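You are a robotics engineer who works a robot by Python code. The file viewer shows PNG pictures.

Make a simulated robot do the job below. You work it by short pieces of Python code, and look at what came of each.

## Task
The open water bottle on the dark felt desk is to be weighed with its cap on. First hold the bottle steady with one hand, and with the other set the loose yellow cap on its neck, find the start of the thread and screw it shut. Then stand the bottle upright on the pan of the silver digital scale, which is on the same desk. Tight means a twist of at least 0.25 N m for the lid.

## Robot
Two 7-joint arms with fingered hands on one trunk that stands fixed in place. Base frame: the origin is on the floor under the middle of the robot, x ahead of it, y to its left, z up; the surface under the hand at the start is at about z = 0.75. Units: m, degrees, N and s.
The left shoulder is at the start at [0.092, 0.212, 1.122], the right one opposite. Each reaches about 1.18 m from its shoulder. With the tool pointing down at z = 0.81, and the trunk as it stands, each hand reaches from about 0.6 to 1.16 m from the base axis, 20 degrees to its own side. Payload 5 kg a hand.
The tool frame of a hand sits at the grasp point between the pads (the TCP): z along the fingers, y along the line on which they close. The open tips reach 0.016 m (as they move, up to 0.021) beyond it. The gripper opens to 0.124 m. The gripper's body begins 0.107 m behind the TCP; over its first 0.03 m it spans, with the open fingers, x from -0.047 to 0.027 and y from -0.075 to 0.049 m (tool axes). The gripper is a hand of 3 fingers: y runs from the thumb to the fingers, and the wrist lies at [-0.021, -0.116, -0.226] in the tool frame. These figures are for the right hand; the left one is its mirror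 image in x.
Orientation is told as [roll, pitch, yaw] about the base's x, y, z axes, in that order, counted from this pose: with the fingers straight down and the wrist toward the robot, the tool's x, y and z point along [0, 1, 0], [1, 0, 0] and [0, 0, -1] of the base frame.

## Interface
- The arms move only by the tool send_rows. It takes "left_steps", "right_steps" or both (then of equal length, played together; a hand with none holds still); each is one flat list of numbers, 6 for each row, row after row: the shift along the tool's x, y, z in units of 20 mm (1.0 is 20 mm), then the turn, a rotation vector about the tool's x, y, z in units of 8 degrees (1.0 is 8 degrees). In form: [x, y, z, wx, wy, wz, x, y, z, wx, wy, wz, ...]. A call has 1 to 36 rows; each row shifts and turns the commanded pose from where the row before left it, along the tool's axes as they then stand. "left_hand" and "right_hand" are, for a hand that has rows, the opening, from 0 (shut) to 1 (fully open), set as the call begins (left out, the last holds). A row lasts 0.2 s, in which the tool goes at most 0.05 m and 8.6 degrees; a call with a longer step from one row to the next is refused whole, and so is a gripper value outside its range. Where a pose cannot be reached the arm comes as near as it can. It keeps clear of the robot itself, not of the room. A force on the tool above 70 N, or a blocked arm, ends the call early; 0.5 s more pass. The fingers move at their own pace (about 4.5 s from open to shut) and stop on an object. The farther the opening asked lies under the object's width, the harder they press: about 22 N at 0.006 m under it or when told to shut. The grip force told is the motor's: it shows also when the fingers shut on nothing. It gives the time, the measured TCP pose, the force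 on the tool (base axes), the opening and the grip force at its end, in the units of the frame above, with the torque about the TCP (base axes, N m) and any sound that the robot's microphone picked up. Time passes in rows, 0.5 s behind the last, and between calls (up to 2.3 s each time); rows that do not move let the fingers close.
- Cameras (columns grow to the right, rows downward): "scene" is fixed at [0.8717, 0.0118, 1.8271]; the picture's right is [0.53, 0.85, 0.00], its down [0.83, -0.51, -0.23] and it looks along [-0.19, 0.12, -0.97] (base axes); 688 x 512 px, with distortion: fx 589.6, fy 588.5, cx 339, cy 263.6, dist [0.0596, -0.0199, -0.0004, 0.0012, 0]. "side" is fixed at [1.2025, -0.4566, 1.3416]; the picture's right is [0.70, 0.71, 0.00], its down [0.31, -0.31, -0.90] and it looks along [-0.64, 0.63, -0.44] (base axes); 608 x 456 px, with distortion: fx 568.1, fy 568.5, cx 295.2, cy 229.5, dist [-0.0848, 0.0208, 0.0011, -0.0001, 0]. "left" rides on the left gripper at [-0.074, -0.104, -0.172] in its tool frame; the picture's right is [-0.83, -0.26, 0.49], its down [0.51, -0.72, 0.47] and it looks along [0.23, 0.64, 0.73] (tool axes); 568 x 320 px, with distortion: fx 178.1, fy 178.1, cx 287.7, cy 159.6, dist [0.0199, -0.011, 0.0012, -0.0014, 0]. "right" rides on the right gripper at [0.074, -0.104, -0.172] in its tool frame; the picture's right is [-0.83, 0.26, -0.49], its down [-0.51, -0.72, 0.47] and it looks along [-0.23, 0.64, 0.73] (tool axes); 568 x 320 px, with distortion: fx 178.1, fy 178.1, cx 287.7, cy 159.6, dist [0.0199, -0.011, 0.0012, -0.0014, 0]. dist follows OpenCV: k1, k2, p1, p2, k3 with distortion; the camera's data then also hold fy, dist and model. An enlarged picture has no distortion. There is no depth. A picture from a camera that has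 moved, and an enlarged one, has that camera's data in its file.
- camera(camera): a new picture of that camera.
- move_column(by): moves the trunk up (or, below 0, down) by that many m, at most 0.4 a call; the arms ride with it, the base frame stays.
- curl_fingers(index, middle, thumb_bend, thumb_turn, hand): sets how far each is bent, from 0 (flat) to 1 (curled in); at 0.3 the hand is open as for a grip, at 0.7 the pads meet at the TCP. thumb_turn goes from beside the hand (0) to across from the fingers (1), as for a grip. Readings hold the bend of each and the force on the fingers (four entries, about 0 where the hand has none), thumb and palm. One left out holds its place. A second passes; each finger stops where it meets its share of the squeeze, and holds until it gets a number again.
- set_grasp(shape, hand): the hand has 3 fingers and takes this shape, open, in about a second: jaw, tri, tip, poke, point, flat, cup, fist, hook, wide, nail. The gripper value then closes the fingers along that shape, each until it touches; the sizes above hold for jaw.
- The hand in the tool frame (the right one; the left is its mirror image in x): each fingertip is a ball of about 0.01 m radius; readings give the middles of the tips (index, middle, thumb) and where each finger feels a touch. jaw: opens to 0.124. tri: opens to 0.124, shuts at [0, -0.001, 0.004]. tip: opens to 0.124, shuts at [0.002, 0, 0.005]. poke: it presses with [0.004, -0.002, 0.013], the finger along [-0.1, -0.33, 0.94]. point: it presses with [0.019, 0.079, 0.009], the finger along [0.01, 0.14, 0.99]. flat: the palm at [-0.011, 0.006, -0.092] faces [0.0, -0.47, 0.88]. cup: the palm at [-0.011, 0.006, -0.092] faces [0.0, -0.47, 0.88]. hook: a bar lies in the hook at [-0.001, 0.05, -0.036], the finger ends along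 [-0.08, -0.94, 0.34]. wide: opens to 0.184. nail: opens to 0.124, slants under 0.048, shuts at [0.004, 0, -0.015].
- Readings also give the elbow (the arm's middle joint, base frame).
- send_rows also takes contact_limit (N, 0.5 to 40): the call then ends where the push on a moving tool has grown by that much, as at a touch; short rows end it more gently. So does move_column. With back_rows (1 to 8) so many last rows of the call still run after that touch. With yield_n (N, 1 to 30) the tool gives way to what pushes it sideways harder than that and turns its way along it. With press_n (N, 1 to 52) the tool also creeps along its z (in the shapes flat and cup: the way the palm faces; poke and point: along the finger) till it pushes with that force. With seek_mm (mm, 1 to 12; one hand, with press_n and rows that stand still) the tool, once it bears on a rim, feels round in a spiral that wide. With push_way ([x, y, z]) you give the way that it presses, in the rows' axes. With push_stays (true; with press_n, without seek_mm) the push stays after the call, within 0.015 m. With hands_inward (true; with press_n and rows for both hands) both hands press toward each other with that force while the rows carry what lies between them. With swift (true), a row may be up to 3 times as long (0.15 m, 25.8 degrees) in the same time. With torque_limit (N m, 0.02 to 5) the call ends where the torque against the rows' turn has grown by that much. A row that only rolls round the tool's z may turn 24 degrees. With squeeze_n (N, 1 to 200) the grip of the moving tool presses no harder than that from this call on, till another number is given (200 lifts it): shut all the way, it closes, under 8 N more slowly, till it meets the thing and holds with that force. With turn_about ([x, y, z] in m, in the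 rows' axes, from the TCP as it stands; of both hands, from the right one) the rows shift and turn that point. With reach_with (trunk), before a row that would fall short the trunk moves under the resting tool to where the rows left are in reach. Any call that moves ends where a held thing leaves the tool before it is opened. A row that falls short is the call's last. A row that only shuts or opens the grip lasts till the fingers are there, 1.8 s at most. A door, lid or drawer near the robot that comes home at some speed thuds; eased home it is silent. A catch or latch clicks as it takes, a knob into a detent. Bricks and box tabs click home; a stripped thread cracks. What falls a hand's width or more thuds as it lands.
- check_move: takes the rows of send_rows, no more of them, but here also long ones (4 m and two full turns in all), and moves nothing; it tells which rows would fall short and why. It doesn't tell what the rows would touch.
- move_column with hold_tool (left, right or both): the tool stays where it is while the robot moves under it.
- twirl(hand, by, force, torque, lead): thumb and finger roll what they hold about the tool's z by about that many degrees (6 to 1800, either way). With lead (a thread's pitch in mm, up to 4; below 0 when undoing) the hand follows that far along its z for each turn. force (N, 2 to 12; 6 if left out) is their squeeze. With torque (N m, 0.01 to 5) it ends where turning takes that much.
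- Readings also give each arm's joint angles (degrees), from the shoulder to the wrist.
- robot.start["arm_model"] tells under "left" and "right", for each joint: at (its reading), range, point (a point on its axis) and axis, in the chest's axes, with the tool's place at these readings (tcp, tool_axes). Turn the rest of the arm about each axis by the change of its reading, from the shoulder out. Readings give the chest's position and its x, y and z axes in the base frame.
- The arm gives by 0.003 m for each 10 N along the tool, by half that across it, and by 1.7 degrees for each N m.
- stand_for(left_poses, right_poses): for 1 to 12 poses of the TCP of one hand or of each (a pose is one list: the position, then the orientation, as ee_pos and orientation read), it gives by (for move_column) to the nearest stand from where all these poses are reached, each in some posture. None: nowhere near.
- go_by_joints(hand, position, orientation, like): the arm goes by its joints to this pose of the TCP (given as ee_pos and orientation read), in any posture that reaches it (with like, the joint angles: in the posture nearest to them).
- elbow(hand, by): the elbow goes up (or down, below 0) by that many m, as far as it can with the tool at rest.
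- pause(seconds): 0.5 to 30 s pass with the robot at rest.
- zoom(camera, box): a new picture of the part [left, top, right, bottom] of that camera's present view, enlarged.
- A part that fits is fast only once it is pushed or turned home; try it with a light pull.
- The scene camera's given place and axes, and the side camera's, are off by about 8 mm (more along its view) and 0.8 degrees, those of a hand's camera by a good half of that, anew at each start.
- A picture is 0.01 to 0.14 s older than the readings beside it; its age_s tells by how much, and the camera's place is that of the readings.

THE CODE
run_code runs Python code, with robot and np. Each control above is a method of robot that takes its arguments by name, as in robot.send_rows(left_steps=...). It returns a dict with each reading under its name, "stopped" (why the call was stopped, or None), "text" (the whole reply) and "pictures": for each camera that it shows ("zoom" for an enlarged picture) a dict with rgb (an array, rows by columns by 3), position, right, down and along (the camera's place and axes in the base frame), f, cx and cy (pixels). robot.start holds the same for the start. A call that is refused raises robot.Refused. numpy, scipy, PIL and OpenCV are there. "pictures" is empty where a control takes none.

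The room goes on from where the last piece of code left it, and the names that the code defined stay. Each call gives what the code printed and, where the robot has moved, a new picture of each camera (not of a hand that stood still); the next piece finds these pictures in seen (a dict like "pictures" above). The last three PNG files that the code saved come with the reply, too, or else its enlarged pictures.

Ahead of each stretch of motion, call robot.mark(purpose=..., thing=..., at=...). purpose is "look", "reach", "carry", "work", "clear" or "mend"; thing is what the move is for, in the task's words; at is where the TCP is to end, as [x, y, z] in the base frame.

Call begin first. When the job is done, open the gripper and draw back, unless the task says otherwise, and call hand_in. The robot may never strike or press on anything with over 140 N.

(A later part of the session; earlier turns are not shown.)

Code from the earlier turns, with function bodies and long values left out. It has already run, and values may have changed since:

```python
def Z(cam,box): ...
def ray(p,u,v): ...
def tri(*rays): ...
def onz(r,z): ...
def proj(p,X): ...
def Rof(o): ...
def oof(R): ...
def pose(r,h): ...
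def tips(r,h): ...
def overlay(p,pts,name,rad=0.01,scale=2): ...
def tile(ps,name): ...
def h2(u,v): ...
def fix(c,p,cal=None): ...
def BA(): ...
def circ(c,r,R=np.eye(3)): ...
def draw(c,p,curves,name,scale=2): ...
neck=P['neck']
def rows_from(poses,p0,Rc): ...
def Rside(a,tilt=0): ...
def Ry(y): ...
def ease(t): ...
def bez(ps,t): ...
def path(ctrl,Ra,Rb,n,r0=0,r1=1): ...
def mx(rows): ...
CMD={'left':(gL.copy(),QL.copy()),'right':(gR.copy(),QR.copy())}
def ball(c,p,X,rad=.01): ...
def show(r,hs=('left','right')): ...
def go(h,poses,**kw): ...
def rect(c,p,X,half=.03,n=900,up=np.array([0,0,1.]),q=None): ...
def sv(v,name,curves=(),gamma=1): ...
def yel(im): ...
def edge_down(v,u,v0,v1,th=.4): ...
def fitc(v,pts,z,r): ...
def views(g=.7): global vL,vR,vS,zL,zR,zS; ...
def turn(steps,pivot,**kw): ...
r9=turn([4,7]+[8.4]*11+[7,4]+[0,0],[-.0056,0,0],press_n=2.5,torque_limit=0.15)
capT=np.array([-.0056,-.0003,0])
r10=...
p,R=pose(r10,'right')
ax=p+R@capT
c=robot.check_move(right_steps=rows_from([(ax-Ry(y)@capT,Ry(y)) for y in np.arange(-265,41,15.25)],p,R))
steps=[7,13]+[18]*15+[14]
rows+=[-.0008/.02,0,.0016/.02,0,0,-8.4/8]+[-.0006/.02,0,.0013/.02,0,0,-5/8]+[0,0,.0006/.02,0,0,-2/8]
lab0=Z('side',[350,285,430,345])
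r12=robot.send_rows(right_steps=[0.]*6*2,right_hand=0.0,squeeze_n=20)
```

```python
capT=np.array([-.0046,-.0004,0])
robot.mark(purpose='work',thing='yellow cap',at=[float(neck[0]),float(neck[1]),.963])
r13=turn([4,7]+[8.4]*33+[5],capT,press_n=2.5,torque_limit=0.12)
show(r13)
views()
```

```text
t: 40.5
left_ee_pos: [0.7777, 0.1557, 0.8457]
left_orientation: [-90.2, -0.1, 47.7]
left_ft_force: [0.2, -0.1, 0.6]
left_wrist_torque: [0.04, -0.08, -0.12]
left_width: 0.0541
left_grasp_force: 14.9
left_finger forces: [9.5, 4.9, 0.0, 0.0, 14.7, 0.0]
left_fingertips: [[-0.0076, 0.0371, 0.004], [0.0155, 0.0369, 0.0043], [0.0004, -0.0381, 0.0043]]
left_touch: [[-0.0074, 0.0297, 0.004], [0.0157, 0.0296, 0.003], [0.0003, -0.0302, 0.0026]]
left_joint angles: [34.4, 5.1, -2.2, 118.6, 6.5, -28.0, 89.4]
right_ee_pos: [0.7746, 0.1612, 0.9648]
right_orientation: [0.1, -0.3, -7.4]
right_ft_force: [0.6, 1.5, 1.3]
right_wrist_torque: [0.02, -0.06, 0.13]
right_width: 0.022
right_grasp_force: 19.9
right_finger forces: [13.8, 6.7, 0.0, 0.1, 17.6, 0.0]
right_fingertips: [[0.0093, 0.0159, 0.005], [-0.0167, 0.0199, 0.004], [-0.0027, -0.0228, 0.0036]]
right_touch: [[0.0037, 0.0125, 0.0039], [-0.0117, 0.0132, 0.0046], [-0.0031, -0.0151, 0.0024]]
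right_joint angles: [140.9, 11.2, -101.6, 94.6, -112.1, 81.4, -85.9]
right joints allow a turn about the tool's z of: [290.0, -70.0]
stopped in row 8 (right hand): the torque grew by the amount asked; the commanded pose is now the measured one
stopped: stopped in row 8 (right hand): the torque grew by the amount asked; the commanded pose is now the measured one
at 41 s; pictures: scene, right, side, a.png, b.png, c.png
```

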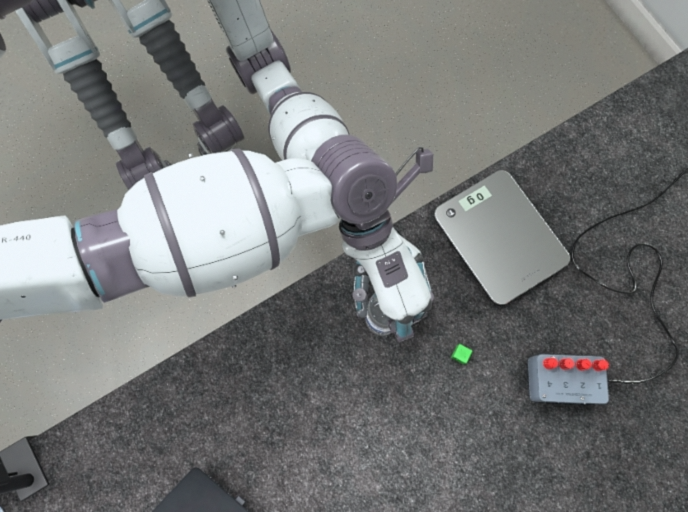

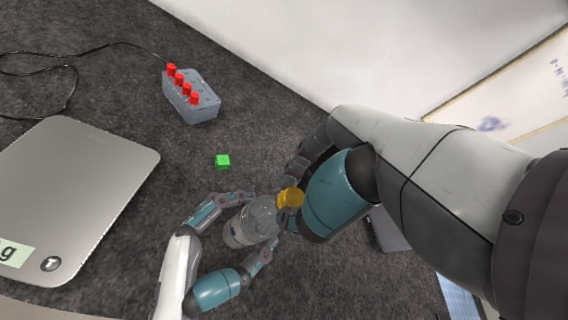

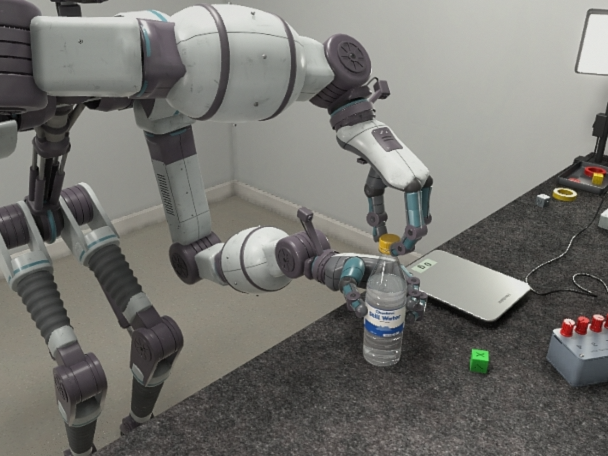

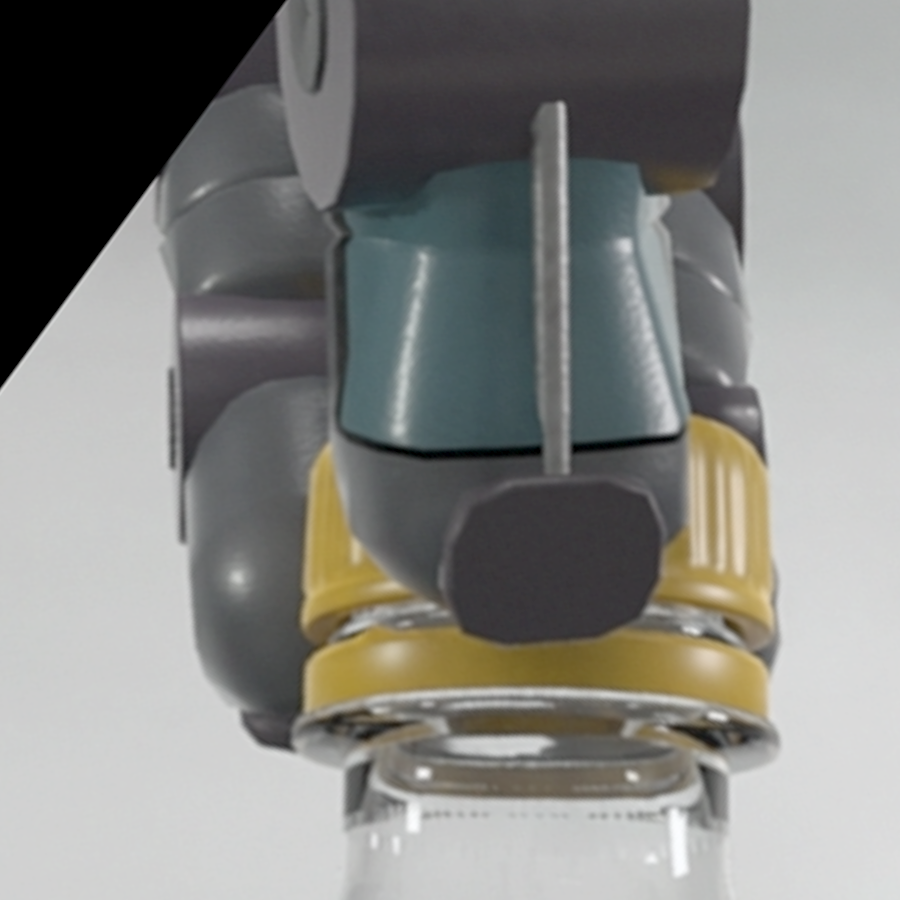

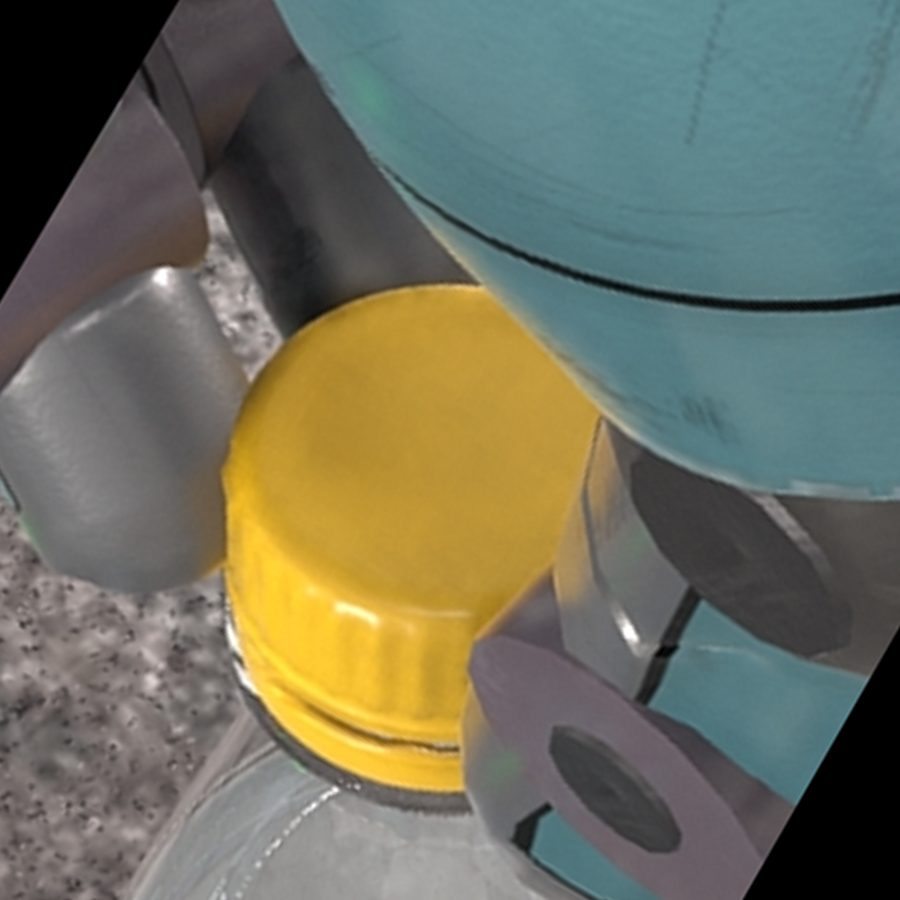

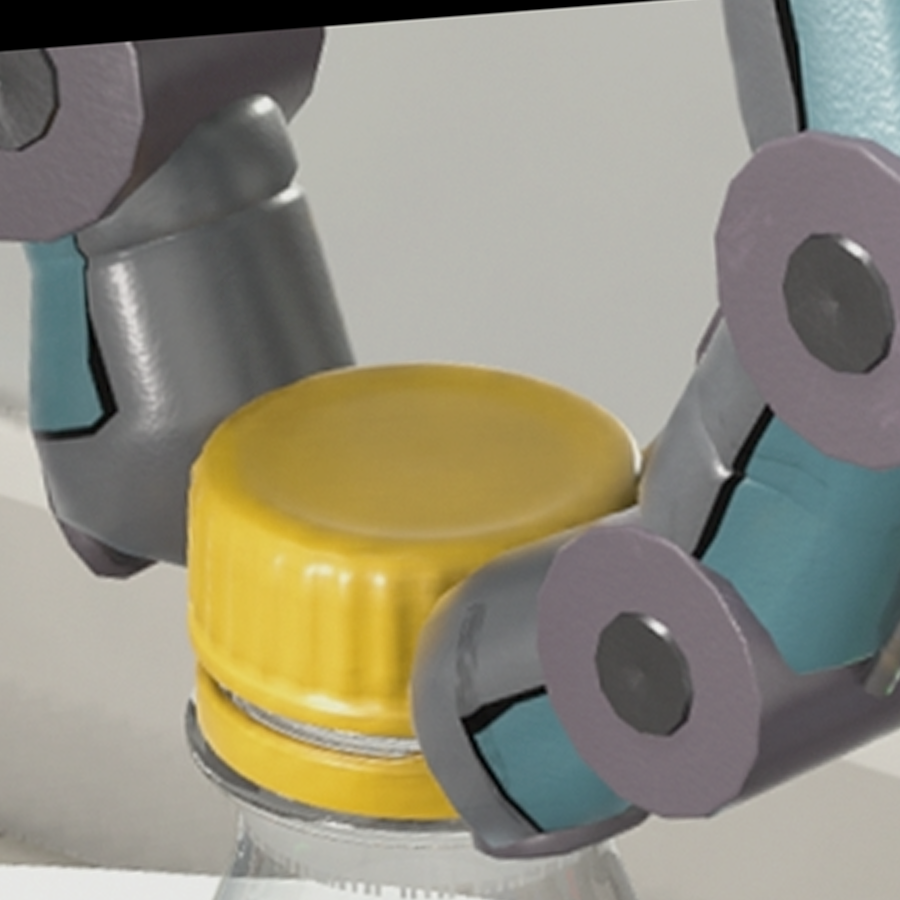

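```python
lab1=Z('side',[350,285,430,345])
capT=np.array([-.006,-.0005,0])
rows=[]
for i in range(16): rows+=[(.0005/.02 if i<4 else 0),0,0,0,0,2/8]
rows+=[0]*18
r14=robot.send_rows(right_steps=[float(x) for x in rows],turn_about=[float(x) for x in capT],press_n=2.5,torque_limit=0.24)
show(r14)
views()
lab2=Z('side',[350,285,430,345])
tile([lab0,lab1,lab2],'b.png')
```

```text
t: 45.4
left_ee_pos: [0.777, 0.1544, 0.8469]
left_orientation: [-90.2, -0.1, 47.6]
left_ft_force: [-3.1, -2.1, 0.2]
left_mean force: [-3.67, -2.34, 0.0]
left_wrist_torque: [0.1, -0.09, -0.18]
left_width: 0.0542
left_grasp_force: 15.2
left_finger forces: [7.6, 3.8, 0.0, 0.0, 15.7, 0.0]
left_fingertips: [[-0.009, 0.0357, 0.0052], [0.0155, 0.0369, 0.0043], [-0.0002, -0.0389, 0.0042]]
left_touch: [[-0.01, 0.0284, 0.0041], [0.0165, 0.0294, 0.0038], [0.0003, -0.0309, 0.0027]]
left_joint angles: [34.4, 5.1, -2.3, 118.6, 6.6, -28.0, 89.3]
right_ee_pos: [0.7788, 0.1624, 0.964]
right_orientation: [0.2, -0.3, -39.4]
right_ft_force: [2.8, 1.7, 2.5]
right_mean force: [2.38, 1.03, 3.08]
right_wrist_torque: [-0.14, -0.04, 0.19]
right_width: 0.018
right_grasp_force: 20.2
right_finger forces: [2.1, 16.3, 0.1, 0.0, 15.7, 0.0]
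right_fingertips: [[0.0082, 0.0078, 0.0019], [-0.0157, 0.023, 0.0055], [0.0005, -0.0185, 0.0036]]
right_touch: [[0.0009, 0.0049, 0.0018], [-0.0146, 0.0146, 0.0052], [-0.0038, -0.0126, 0.0036]]
right_joint angles: [140.5, 3.1, -101.9, 84.7, -105.5, 98.7, -61.9]
right joints allow a turn about the tool's z of: [260.0, -100.0]
stopped: None
at 45 s; pictures: scene, right, side, a.png, c.png, b.png
```

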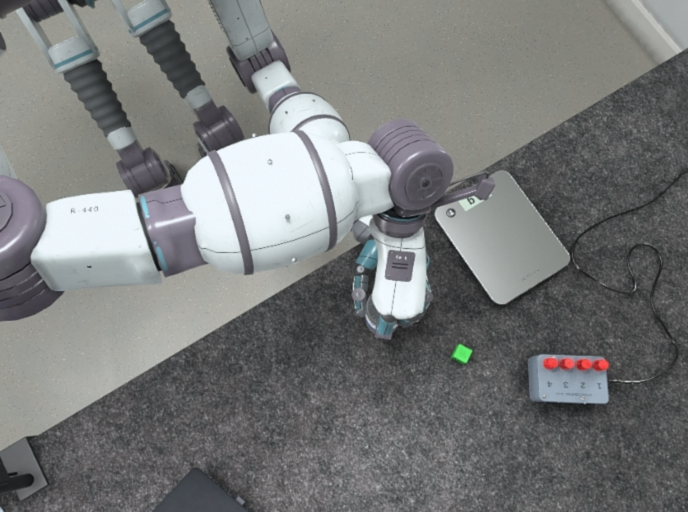

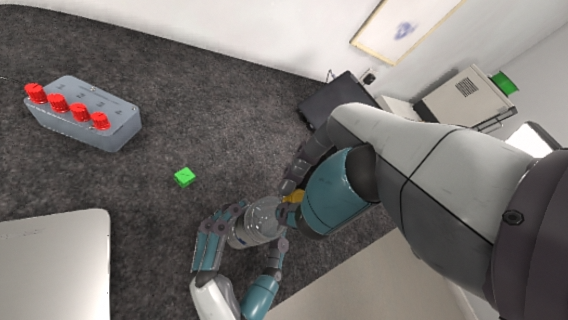

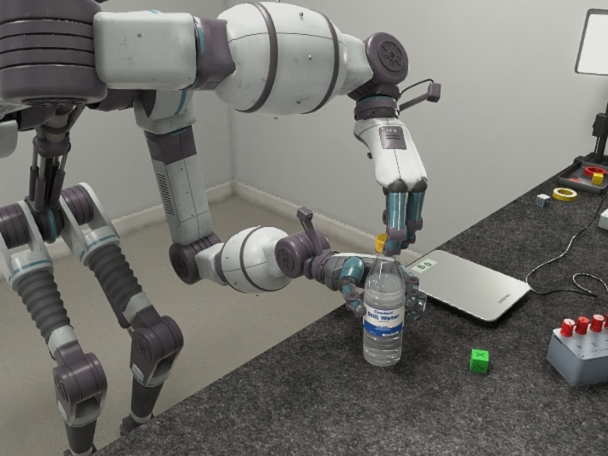

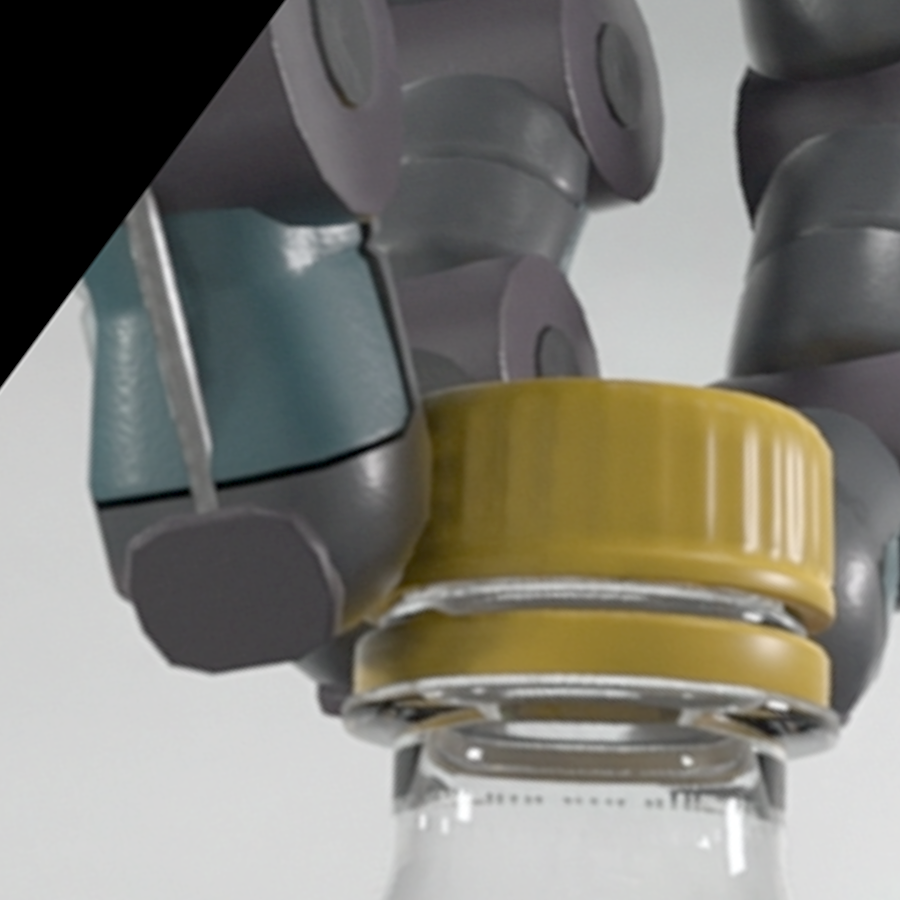

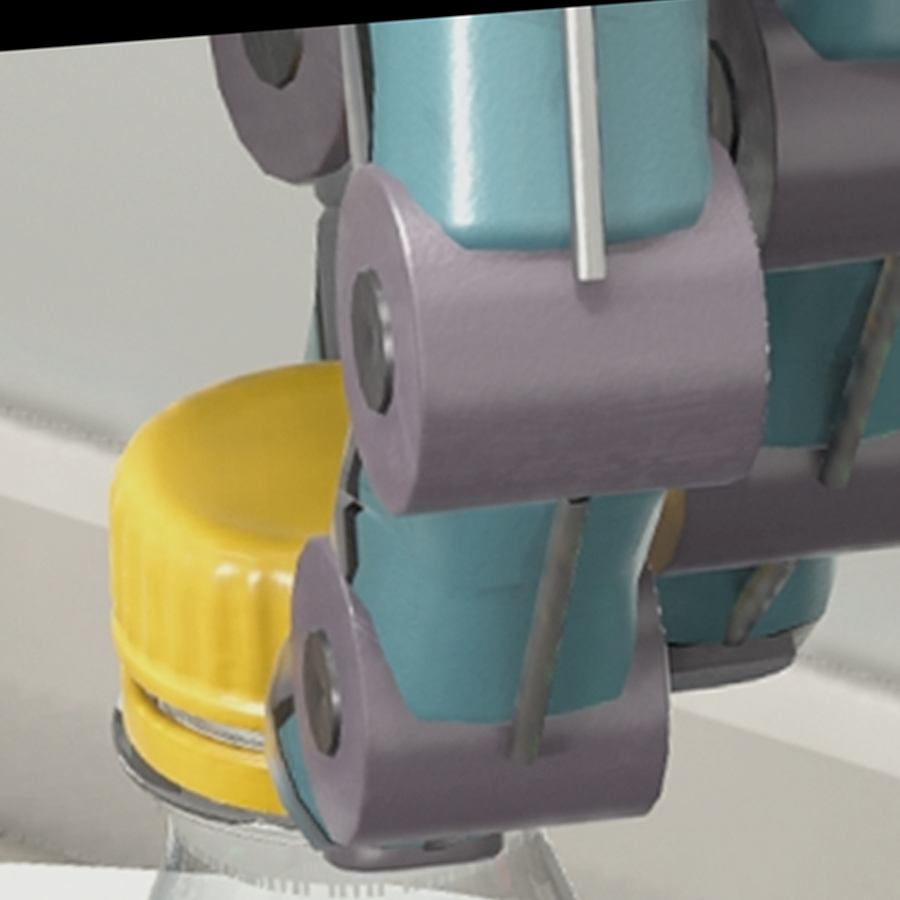

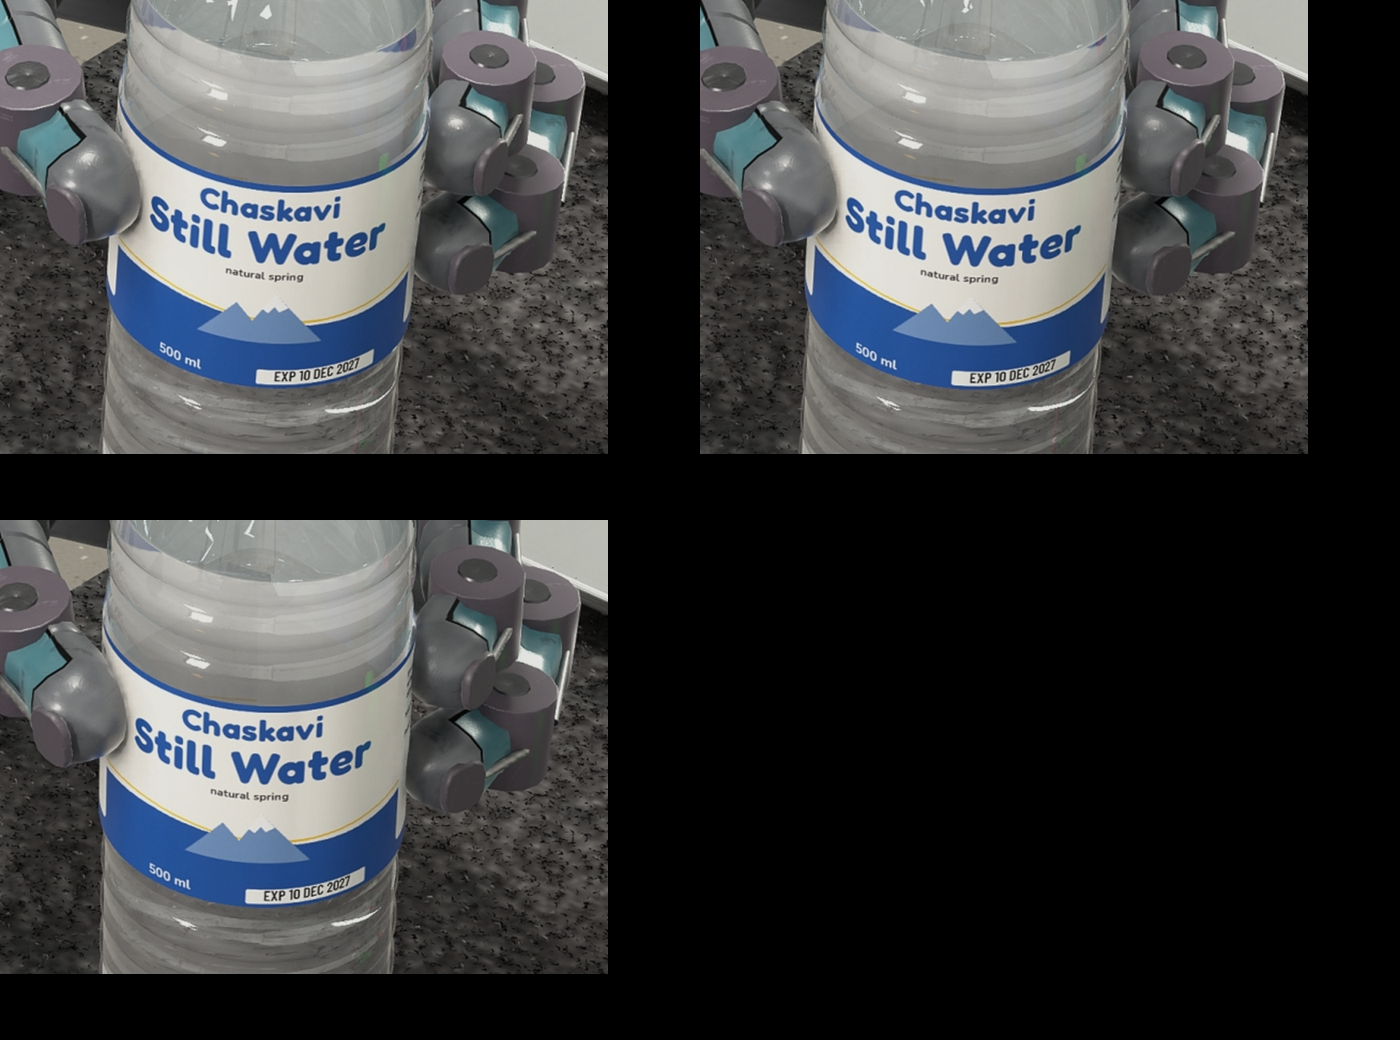

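```python
p,R=pose(r14,'right')
d=np.array([-.0085,-.0005,-.0017])
robot.mark(purpose='mend',thing='yellow cap',at=[float(x) for x in p+R@d])
rows=[0.]*6
for t in(.15,.35,.35,.15): rows+=list(d*t/.02)+[0,0,0]
rows+=[0.]*12
r15=robot.send_rows(right_steps=[float(x) for x in rows],right_hand=0.33)
show(r15)
views()
```

```text
t: 48.5
left_ee_pos: [0.778, 0.1545, 0.8471]
left_orientation: [-90.2, 0.0, 47.9]
left_ft_force: [1.3, 0.1, 0.5]
left_mean force: [0.29, 0.05, 0.05]
left_wrist_torque: [0.0, -0.04, -0.01]
left_width: 0.0543
left_grasp_force: 15.2
left_finger forces: [9.3, 4.3, 0.1, 0.0, 13.6, 0.0]
left_fingertips: [[-0.0072, 0.0363, 0.0042], [0.0155, 0.0369, 0.0043], [-0.0009, -0.038, 0.0038]]
left_touch: [[-0.0088, 0.0305, 0.0026], [0.0158, 0.0288, 0.0031], [-0.0016, -0.0309, 0.0037]]
left_joint angles: [34.4, 4.8, -2.1, 118.6, 6.3, -28.1, 89.3]
right_ee_pos: [0.774, 0.1561, 0.9645]
right_orientation: [0.2, -0.2, -39.9]
right_ft_force: [-0.3, -0.4, 0.1]
right_mean force: [-0.18, -0.07, -0.21]
right_wrist_torque: [-0.05, 0.01, -0.02]
right_width: 0.0422
right_grasp_force: 0.1
right_finger forces: [0.0, 0.1, 0.0, 0.0, 0.0, 0.0]
right_fingertips: [[0.0075, 0.0306, 0.0042], [-0.0157, 0.03, 0.0053], [-0.0002, -0.0315, 0.0034]]
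right_joint angles: [140.7, 3.9, -101.8, 86.2, -105.2, 99.3, -60.9]
right joints allow a turn about the tool's z of: [260.0, -100.0]
stopped: None
at 49 s; pictures: scene, right, side, a.png, b.png, c.png
```

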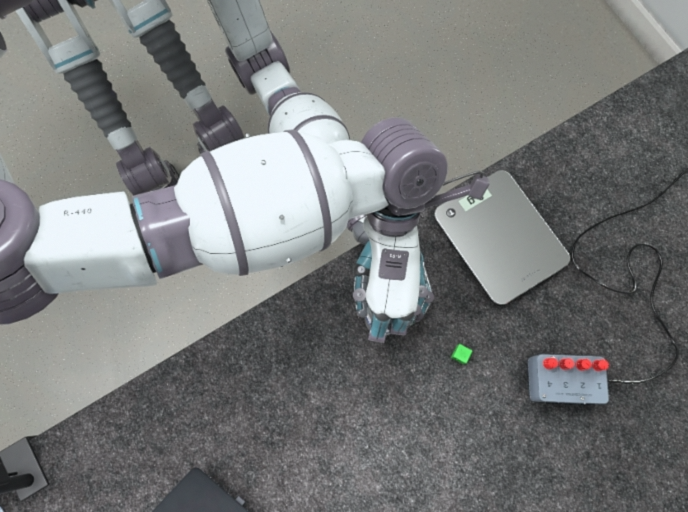

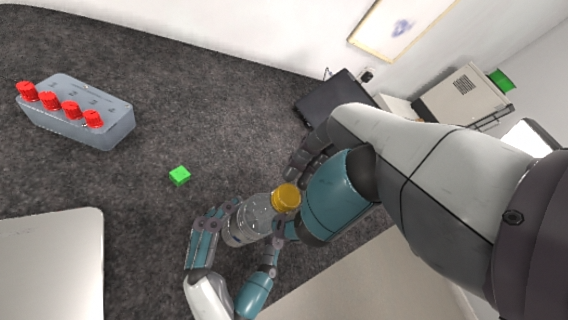

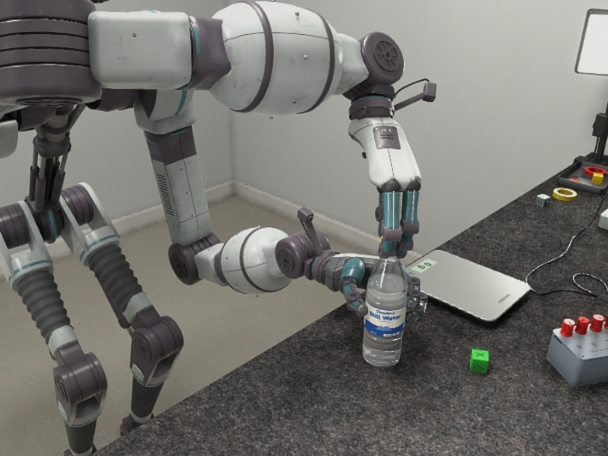

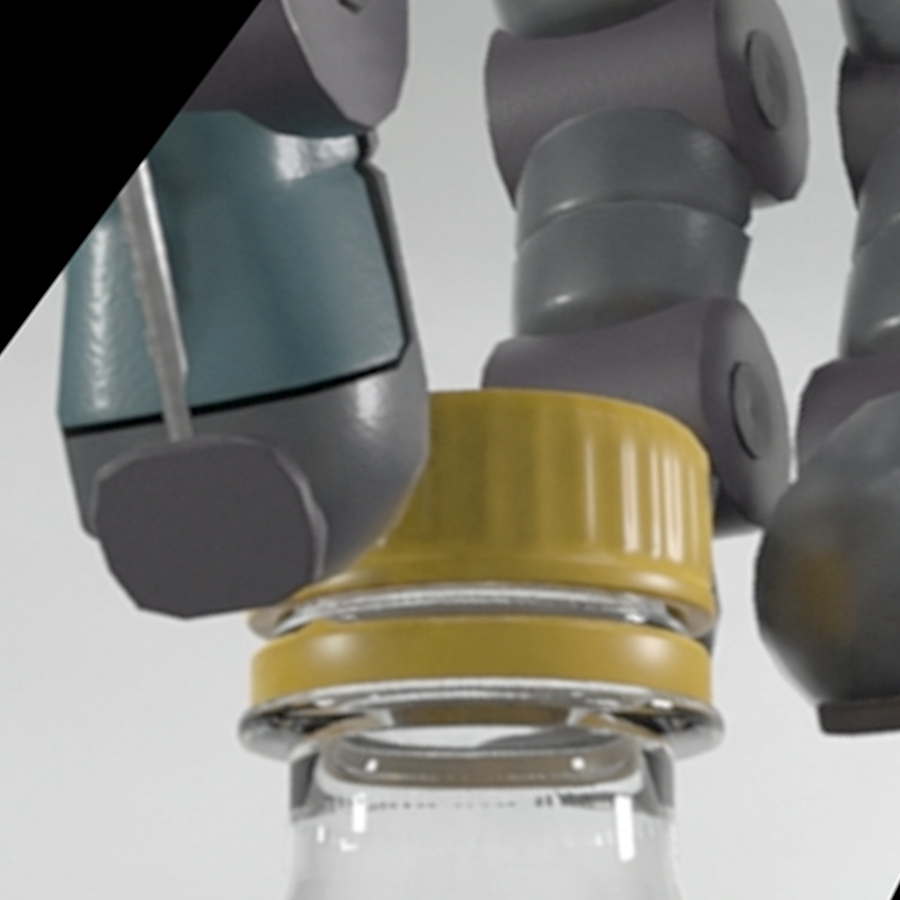

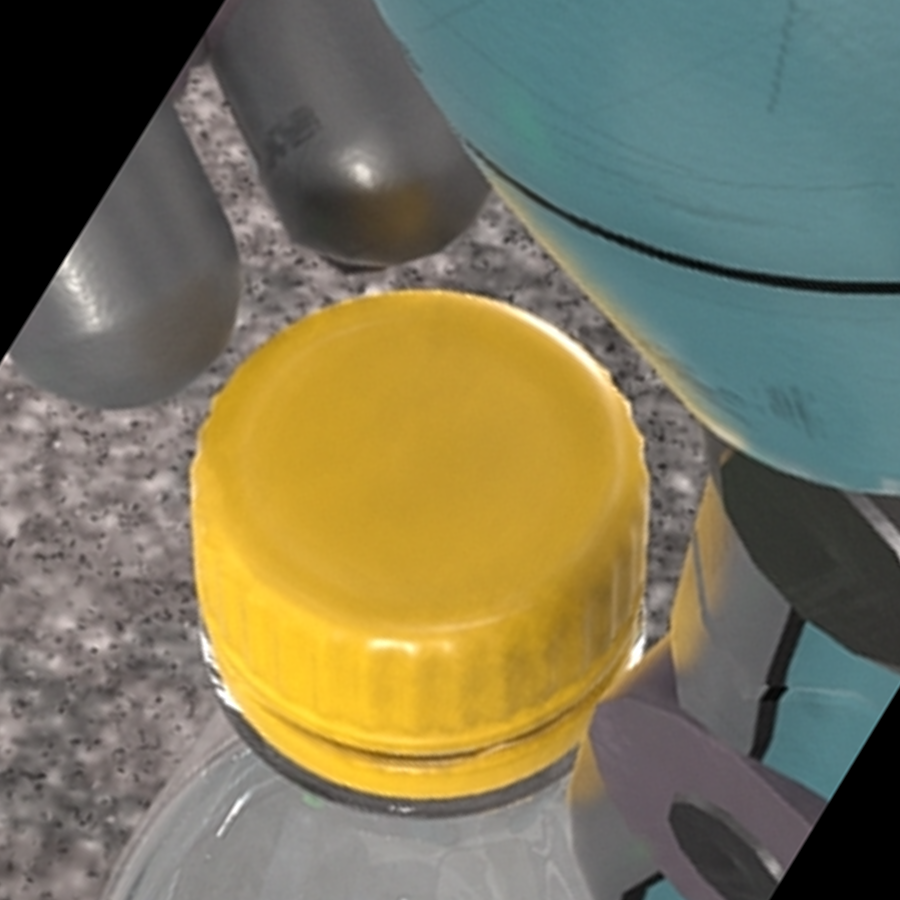

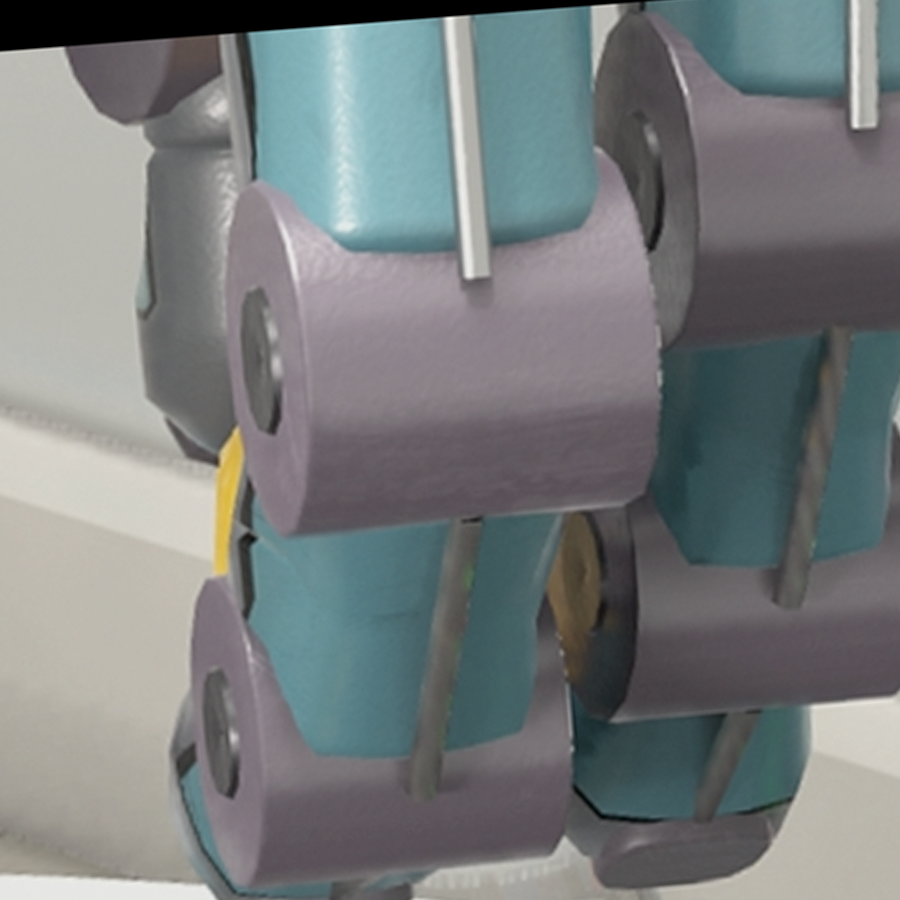

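```python
robot.mark(purpose='work',thing='yellow cap',at=[float(x) for x in r15['right_ee_pos']])
r16=robot.send_rows(right_steps=[0.]*6*6,right_hand=0.0,squeeze_n=200)
show(r16)
views()
```

```text
t: 51.1
left_ee_pos: [0.7778, 0.1545, 0.8475]
left_orientation: [-90.2, 0.0, 47.9]
left_ft_force: [-0.9, 0.2, 0.1]
left_mean force: [-0.15, -0.13, -0.04]
left_wrist_torque: [-0.02, -0.04, -0.02]
left_width: 0.0538
left_grasp_force: 14.8
left_finger forces: [8.6, 4.5, 0.0, 0.0, 13.7, 0.1]
left_fingertips: [[-0.0081, 0.0373, 0.0047], [0.0155, 0.0369, 0.0043], [-0.0005, -0.0384, 0.0039]]
left_touch: [[-0.0081, 0.0303, 0.0028], [0.0158, 0.0298, 0.0028], [-0.0012, -0.0307, 0.003]]
left_joint angles: [34.4, 4.8, -2.1, 118.6, 6.3, -28.2, 89.3]
right_ee_pos: [0.7733, 0.1565, 0.9644]
right_orientation: [0.3, -0.2, -39.9]
right_ft_force: [1.4, -0.2, -1.1]
right_mean force: [0.29, -0.15, 0.04]
right_wrist_torque: [-0.02, -0.04, 0.01]
right_width: 0.0221
right_grasp_force: 15.6
right_finger forces: [9.7, 5.0, 0.1, 0.1, 13.1, 0.0]
right_fingertips: [[0.0082, 0.0235, 0.005], [-0.0152, 0.0156, 0.0032], [0.0, -0.0222, 0.0039]]
right_touch: [[0.005, 0.0172, 0.0048], [-0.0105, 0.0115, 0.0041], [-0.0002, -0.0142, 0.002]]
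right_joint angles: [140.7, 3.9, -101.8, 86.3, -105.3, 99.4, -60.7]
right joints allow a turn about the tool's z of: [260.0, -100.0]
stopped: None
at 51 s; pictures: scene, right, side, a.png, b.png, c.png
```

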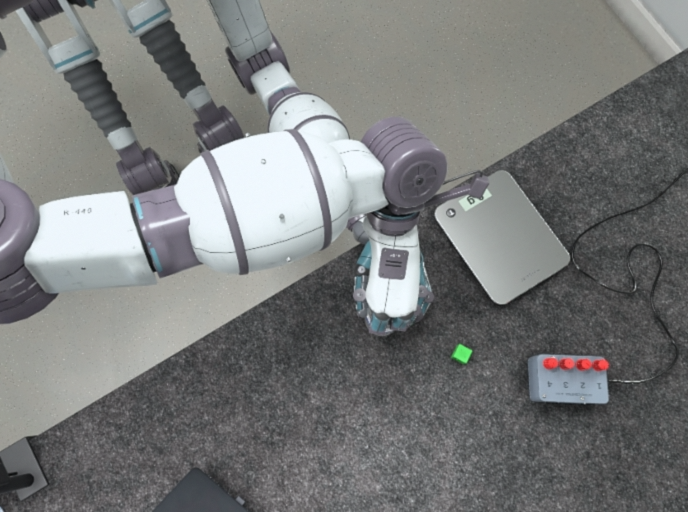

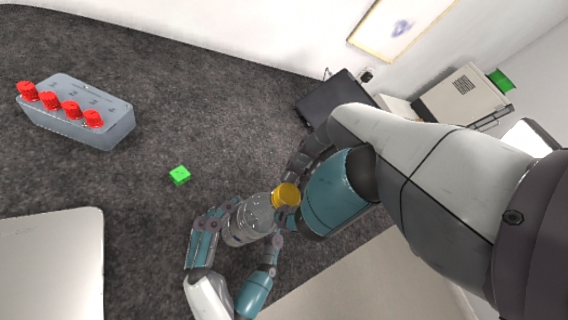

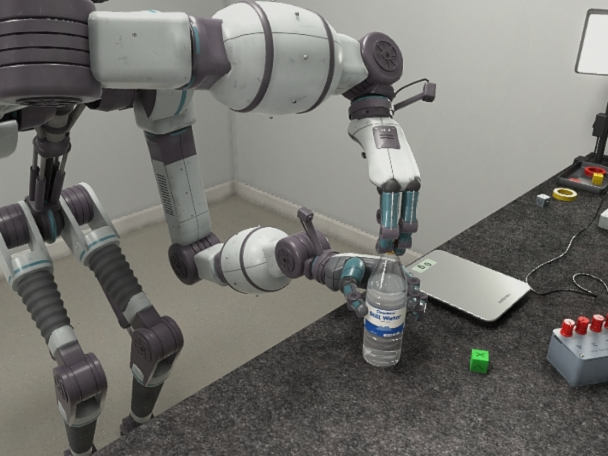

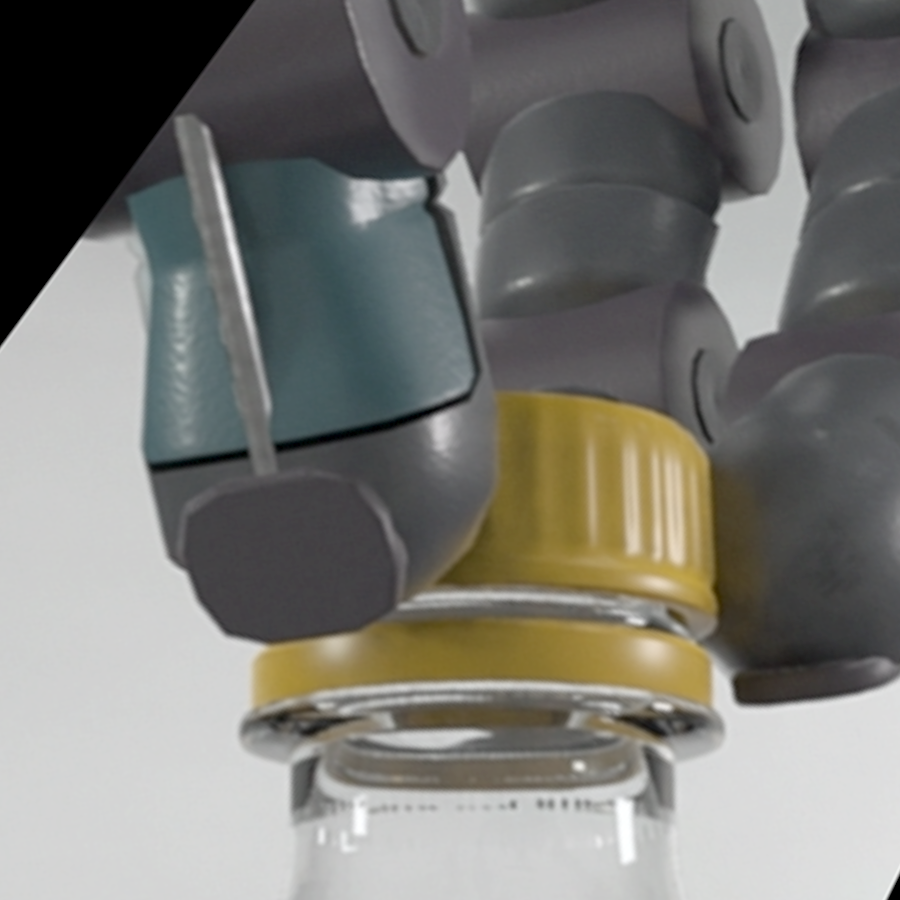

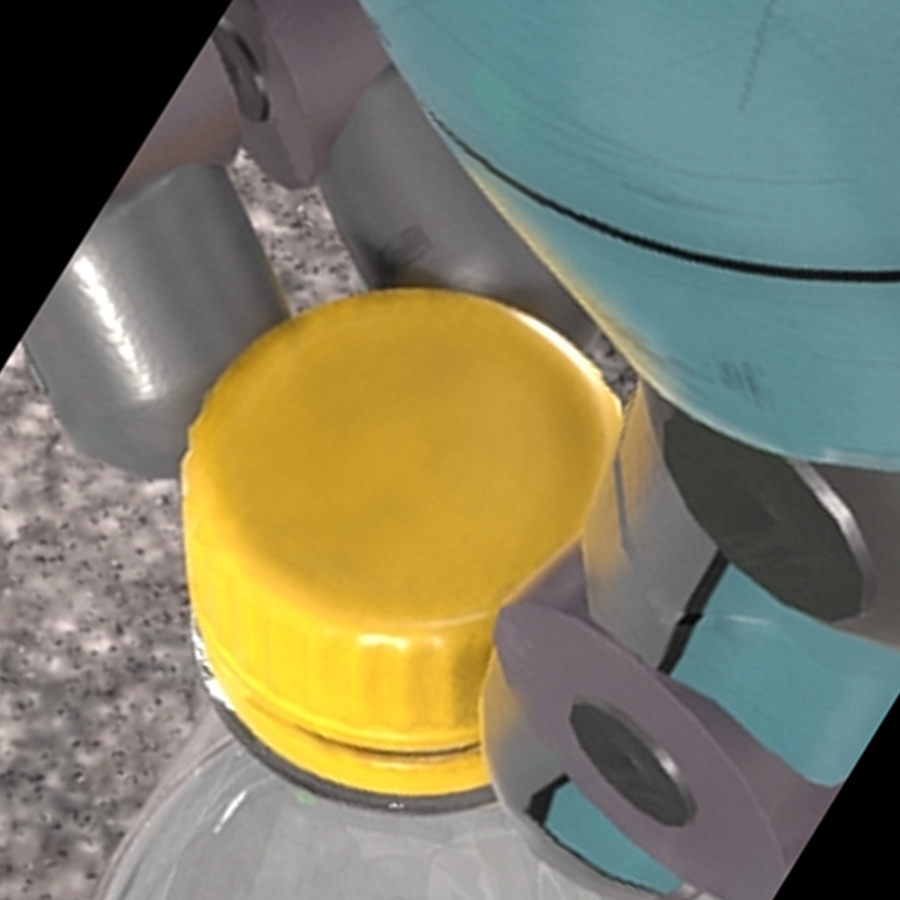

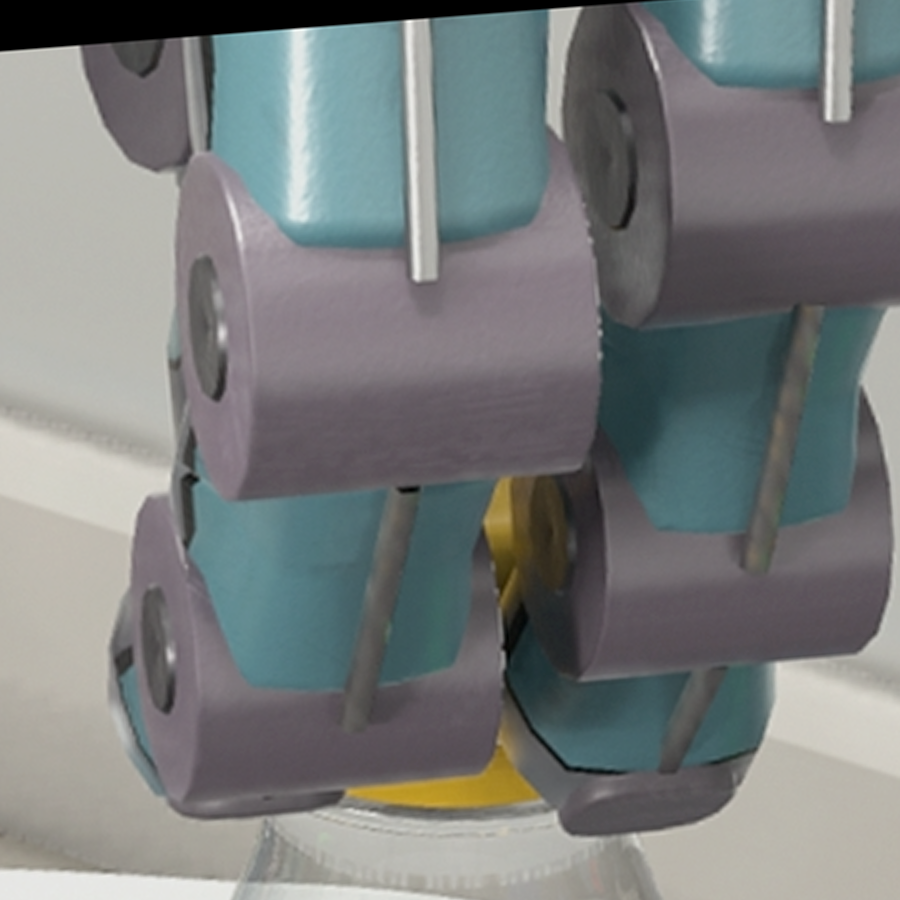

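```python
capT=np.array([.0015,.001,0])
lab3=Z('side',[350,285,430,345])
r17=turn([0,1.5]+[2.5]*9+[0,0],capT,torque_limit=0.34)
show(r17)
views()
lab4=Z('side',[350,285,430,345])
tile([lab3,lab4],'c.png')
```

```text
t: 55.1
left_ee_pos: [0.7778, 0.1541, 0.8476]
left_orientation: [-90.4, 0.1, 46.8]
left_ft_force: [1.3, 0.9, 0.9]
left_wrist_torque: [-0.06, 0.0, -0.34]
left_width: 0.0539
left_grasp_force: 14.8
left_finger forces: [9.9, 5.5, 0.1, 0.0, 13.8, 0.2]
left_fingertips: [[-0.0081, 0.0373, 0.0047], [0.0161, 0.0381, 0.0055], [0.0002, -0.0374, 0.0029]]
left_touch: [[-0.0075, 0.0308, 0.0052], [0.0161, 0.0308, 0.0048], [0.0, -0.0292, 0.003]]
left_joint angles: [34.6, 6.1, -2.5, 118.4, 7.8, -28.1, 89.5]
right_ee_pos: [0.7727, 0.1569, 0.9632]
right_orientation: [0.2, -0.3, -62.4]
right_ft_force: [-0.4, 0.5, -0.1]
right_wrist_torque: [-0.01, 0.0, 0.32]
right_width: 0.0217
right_grasp_force: 21.9
right_finger forces: [16.0, 4.8, 0.0, 0.1, 20.8, 0.0]
right_fingertips: [[0.0085, 0.0218, 0.0036], [-0.0156, 0.0154, 0.0032], [-0.0021, -0.0219, 0.0033]]
right_touch: [[0.007, 0.0149, 0.0038], [-0.0093, 0.0114, 0.0037], [0.0003, -0.0146, 0.0029]]
right_joint angles: [140.4, -1.3, -103.1, 77.0, -96.8, 108.2, -44.6]
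right joints allow a turn about the tool's z of: [240.0, -120.0]
stopped in row 12 (right hand): the torque grew by the amount asked; the commanded pose is now the measured one
stopped: stopped in row 12 (right hand): the torque grew by the amount asked; the commanded pose is now the measured one
at 55 s; pictures: scene, right, side, a.png, b.png, c.png
```

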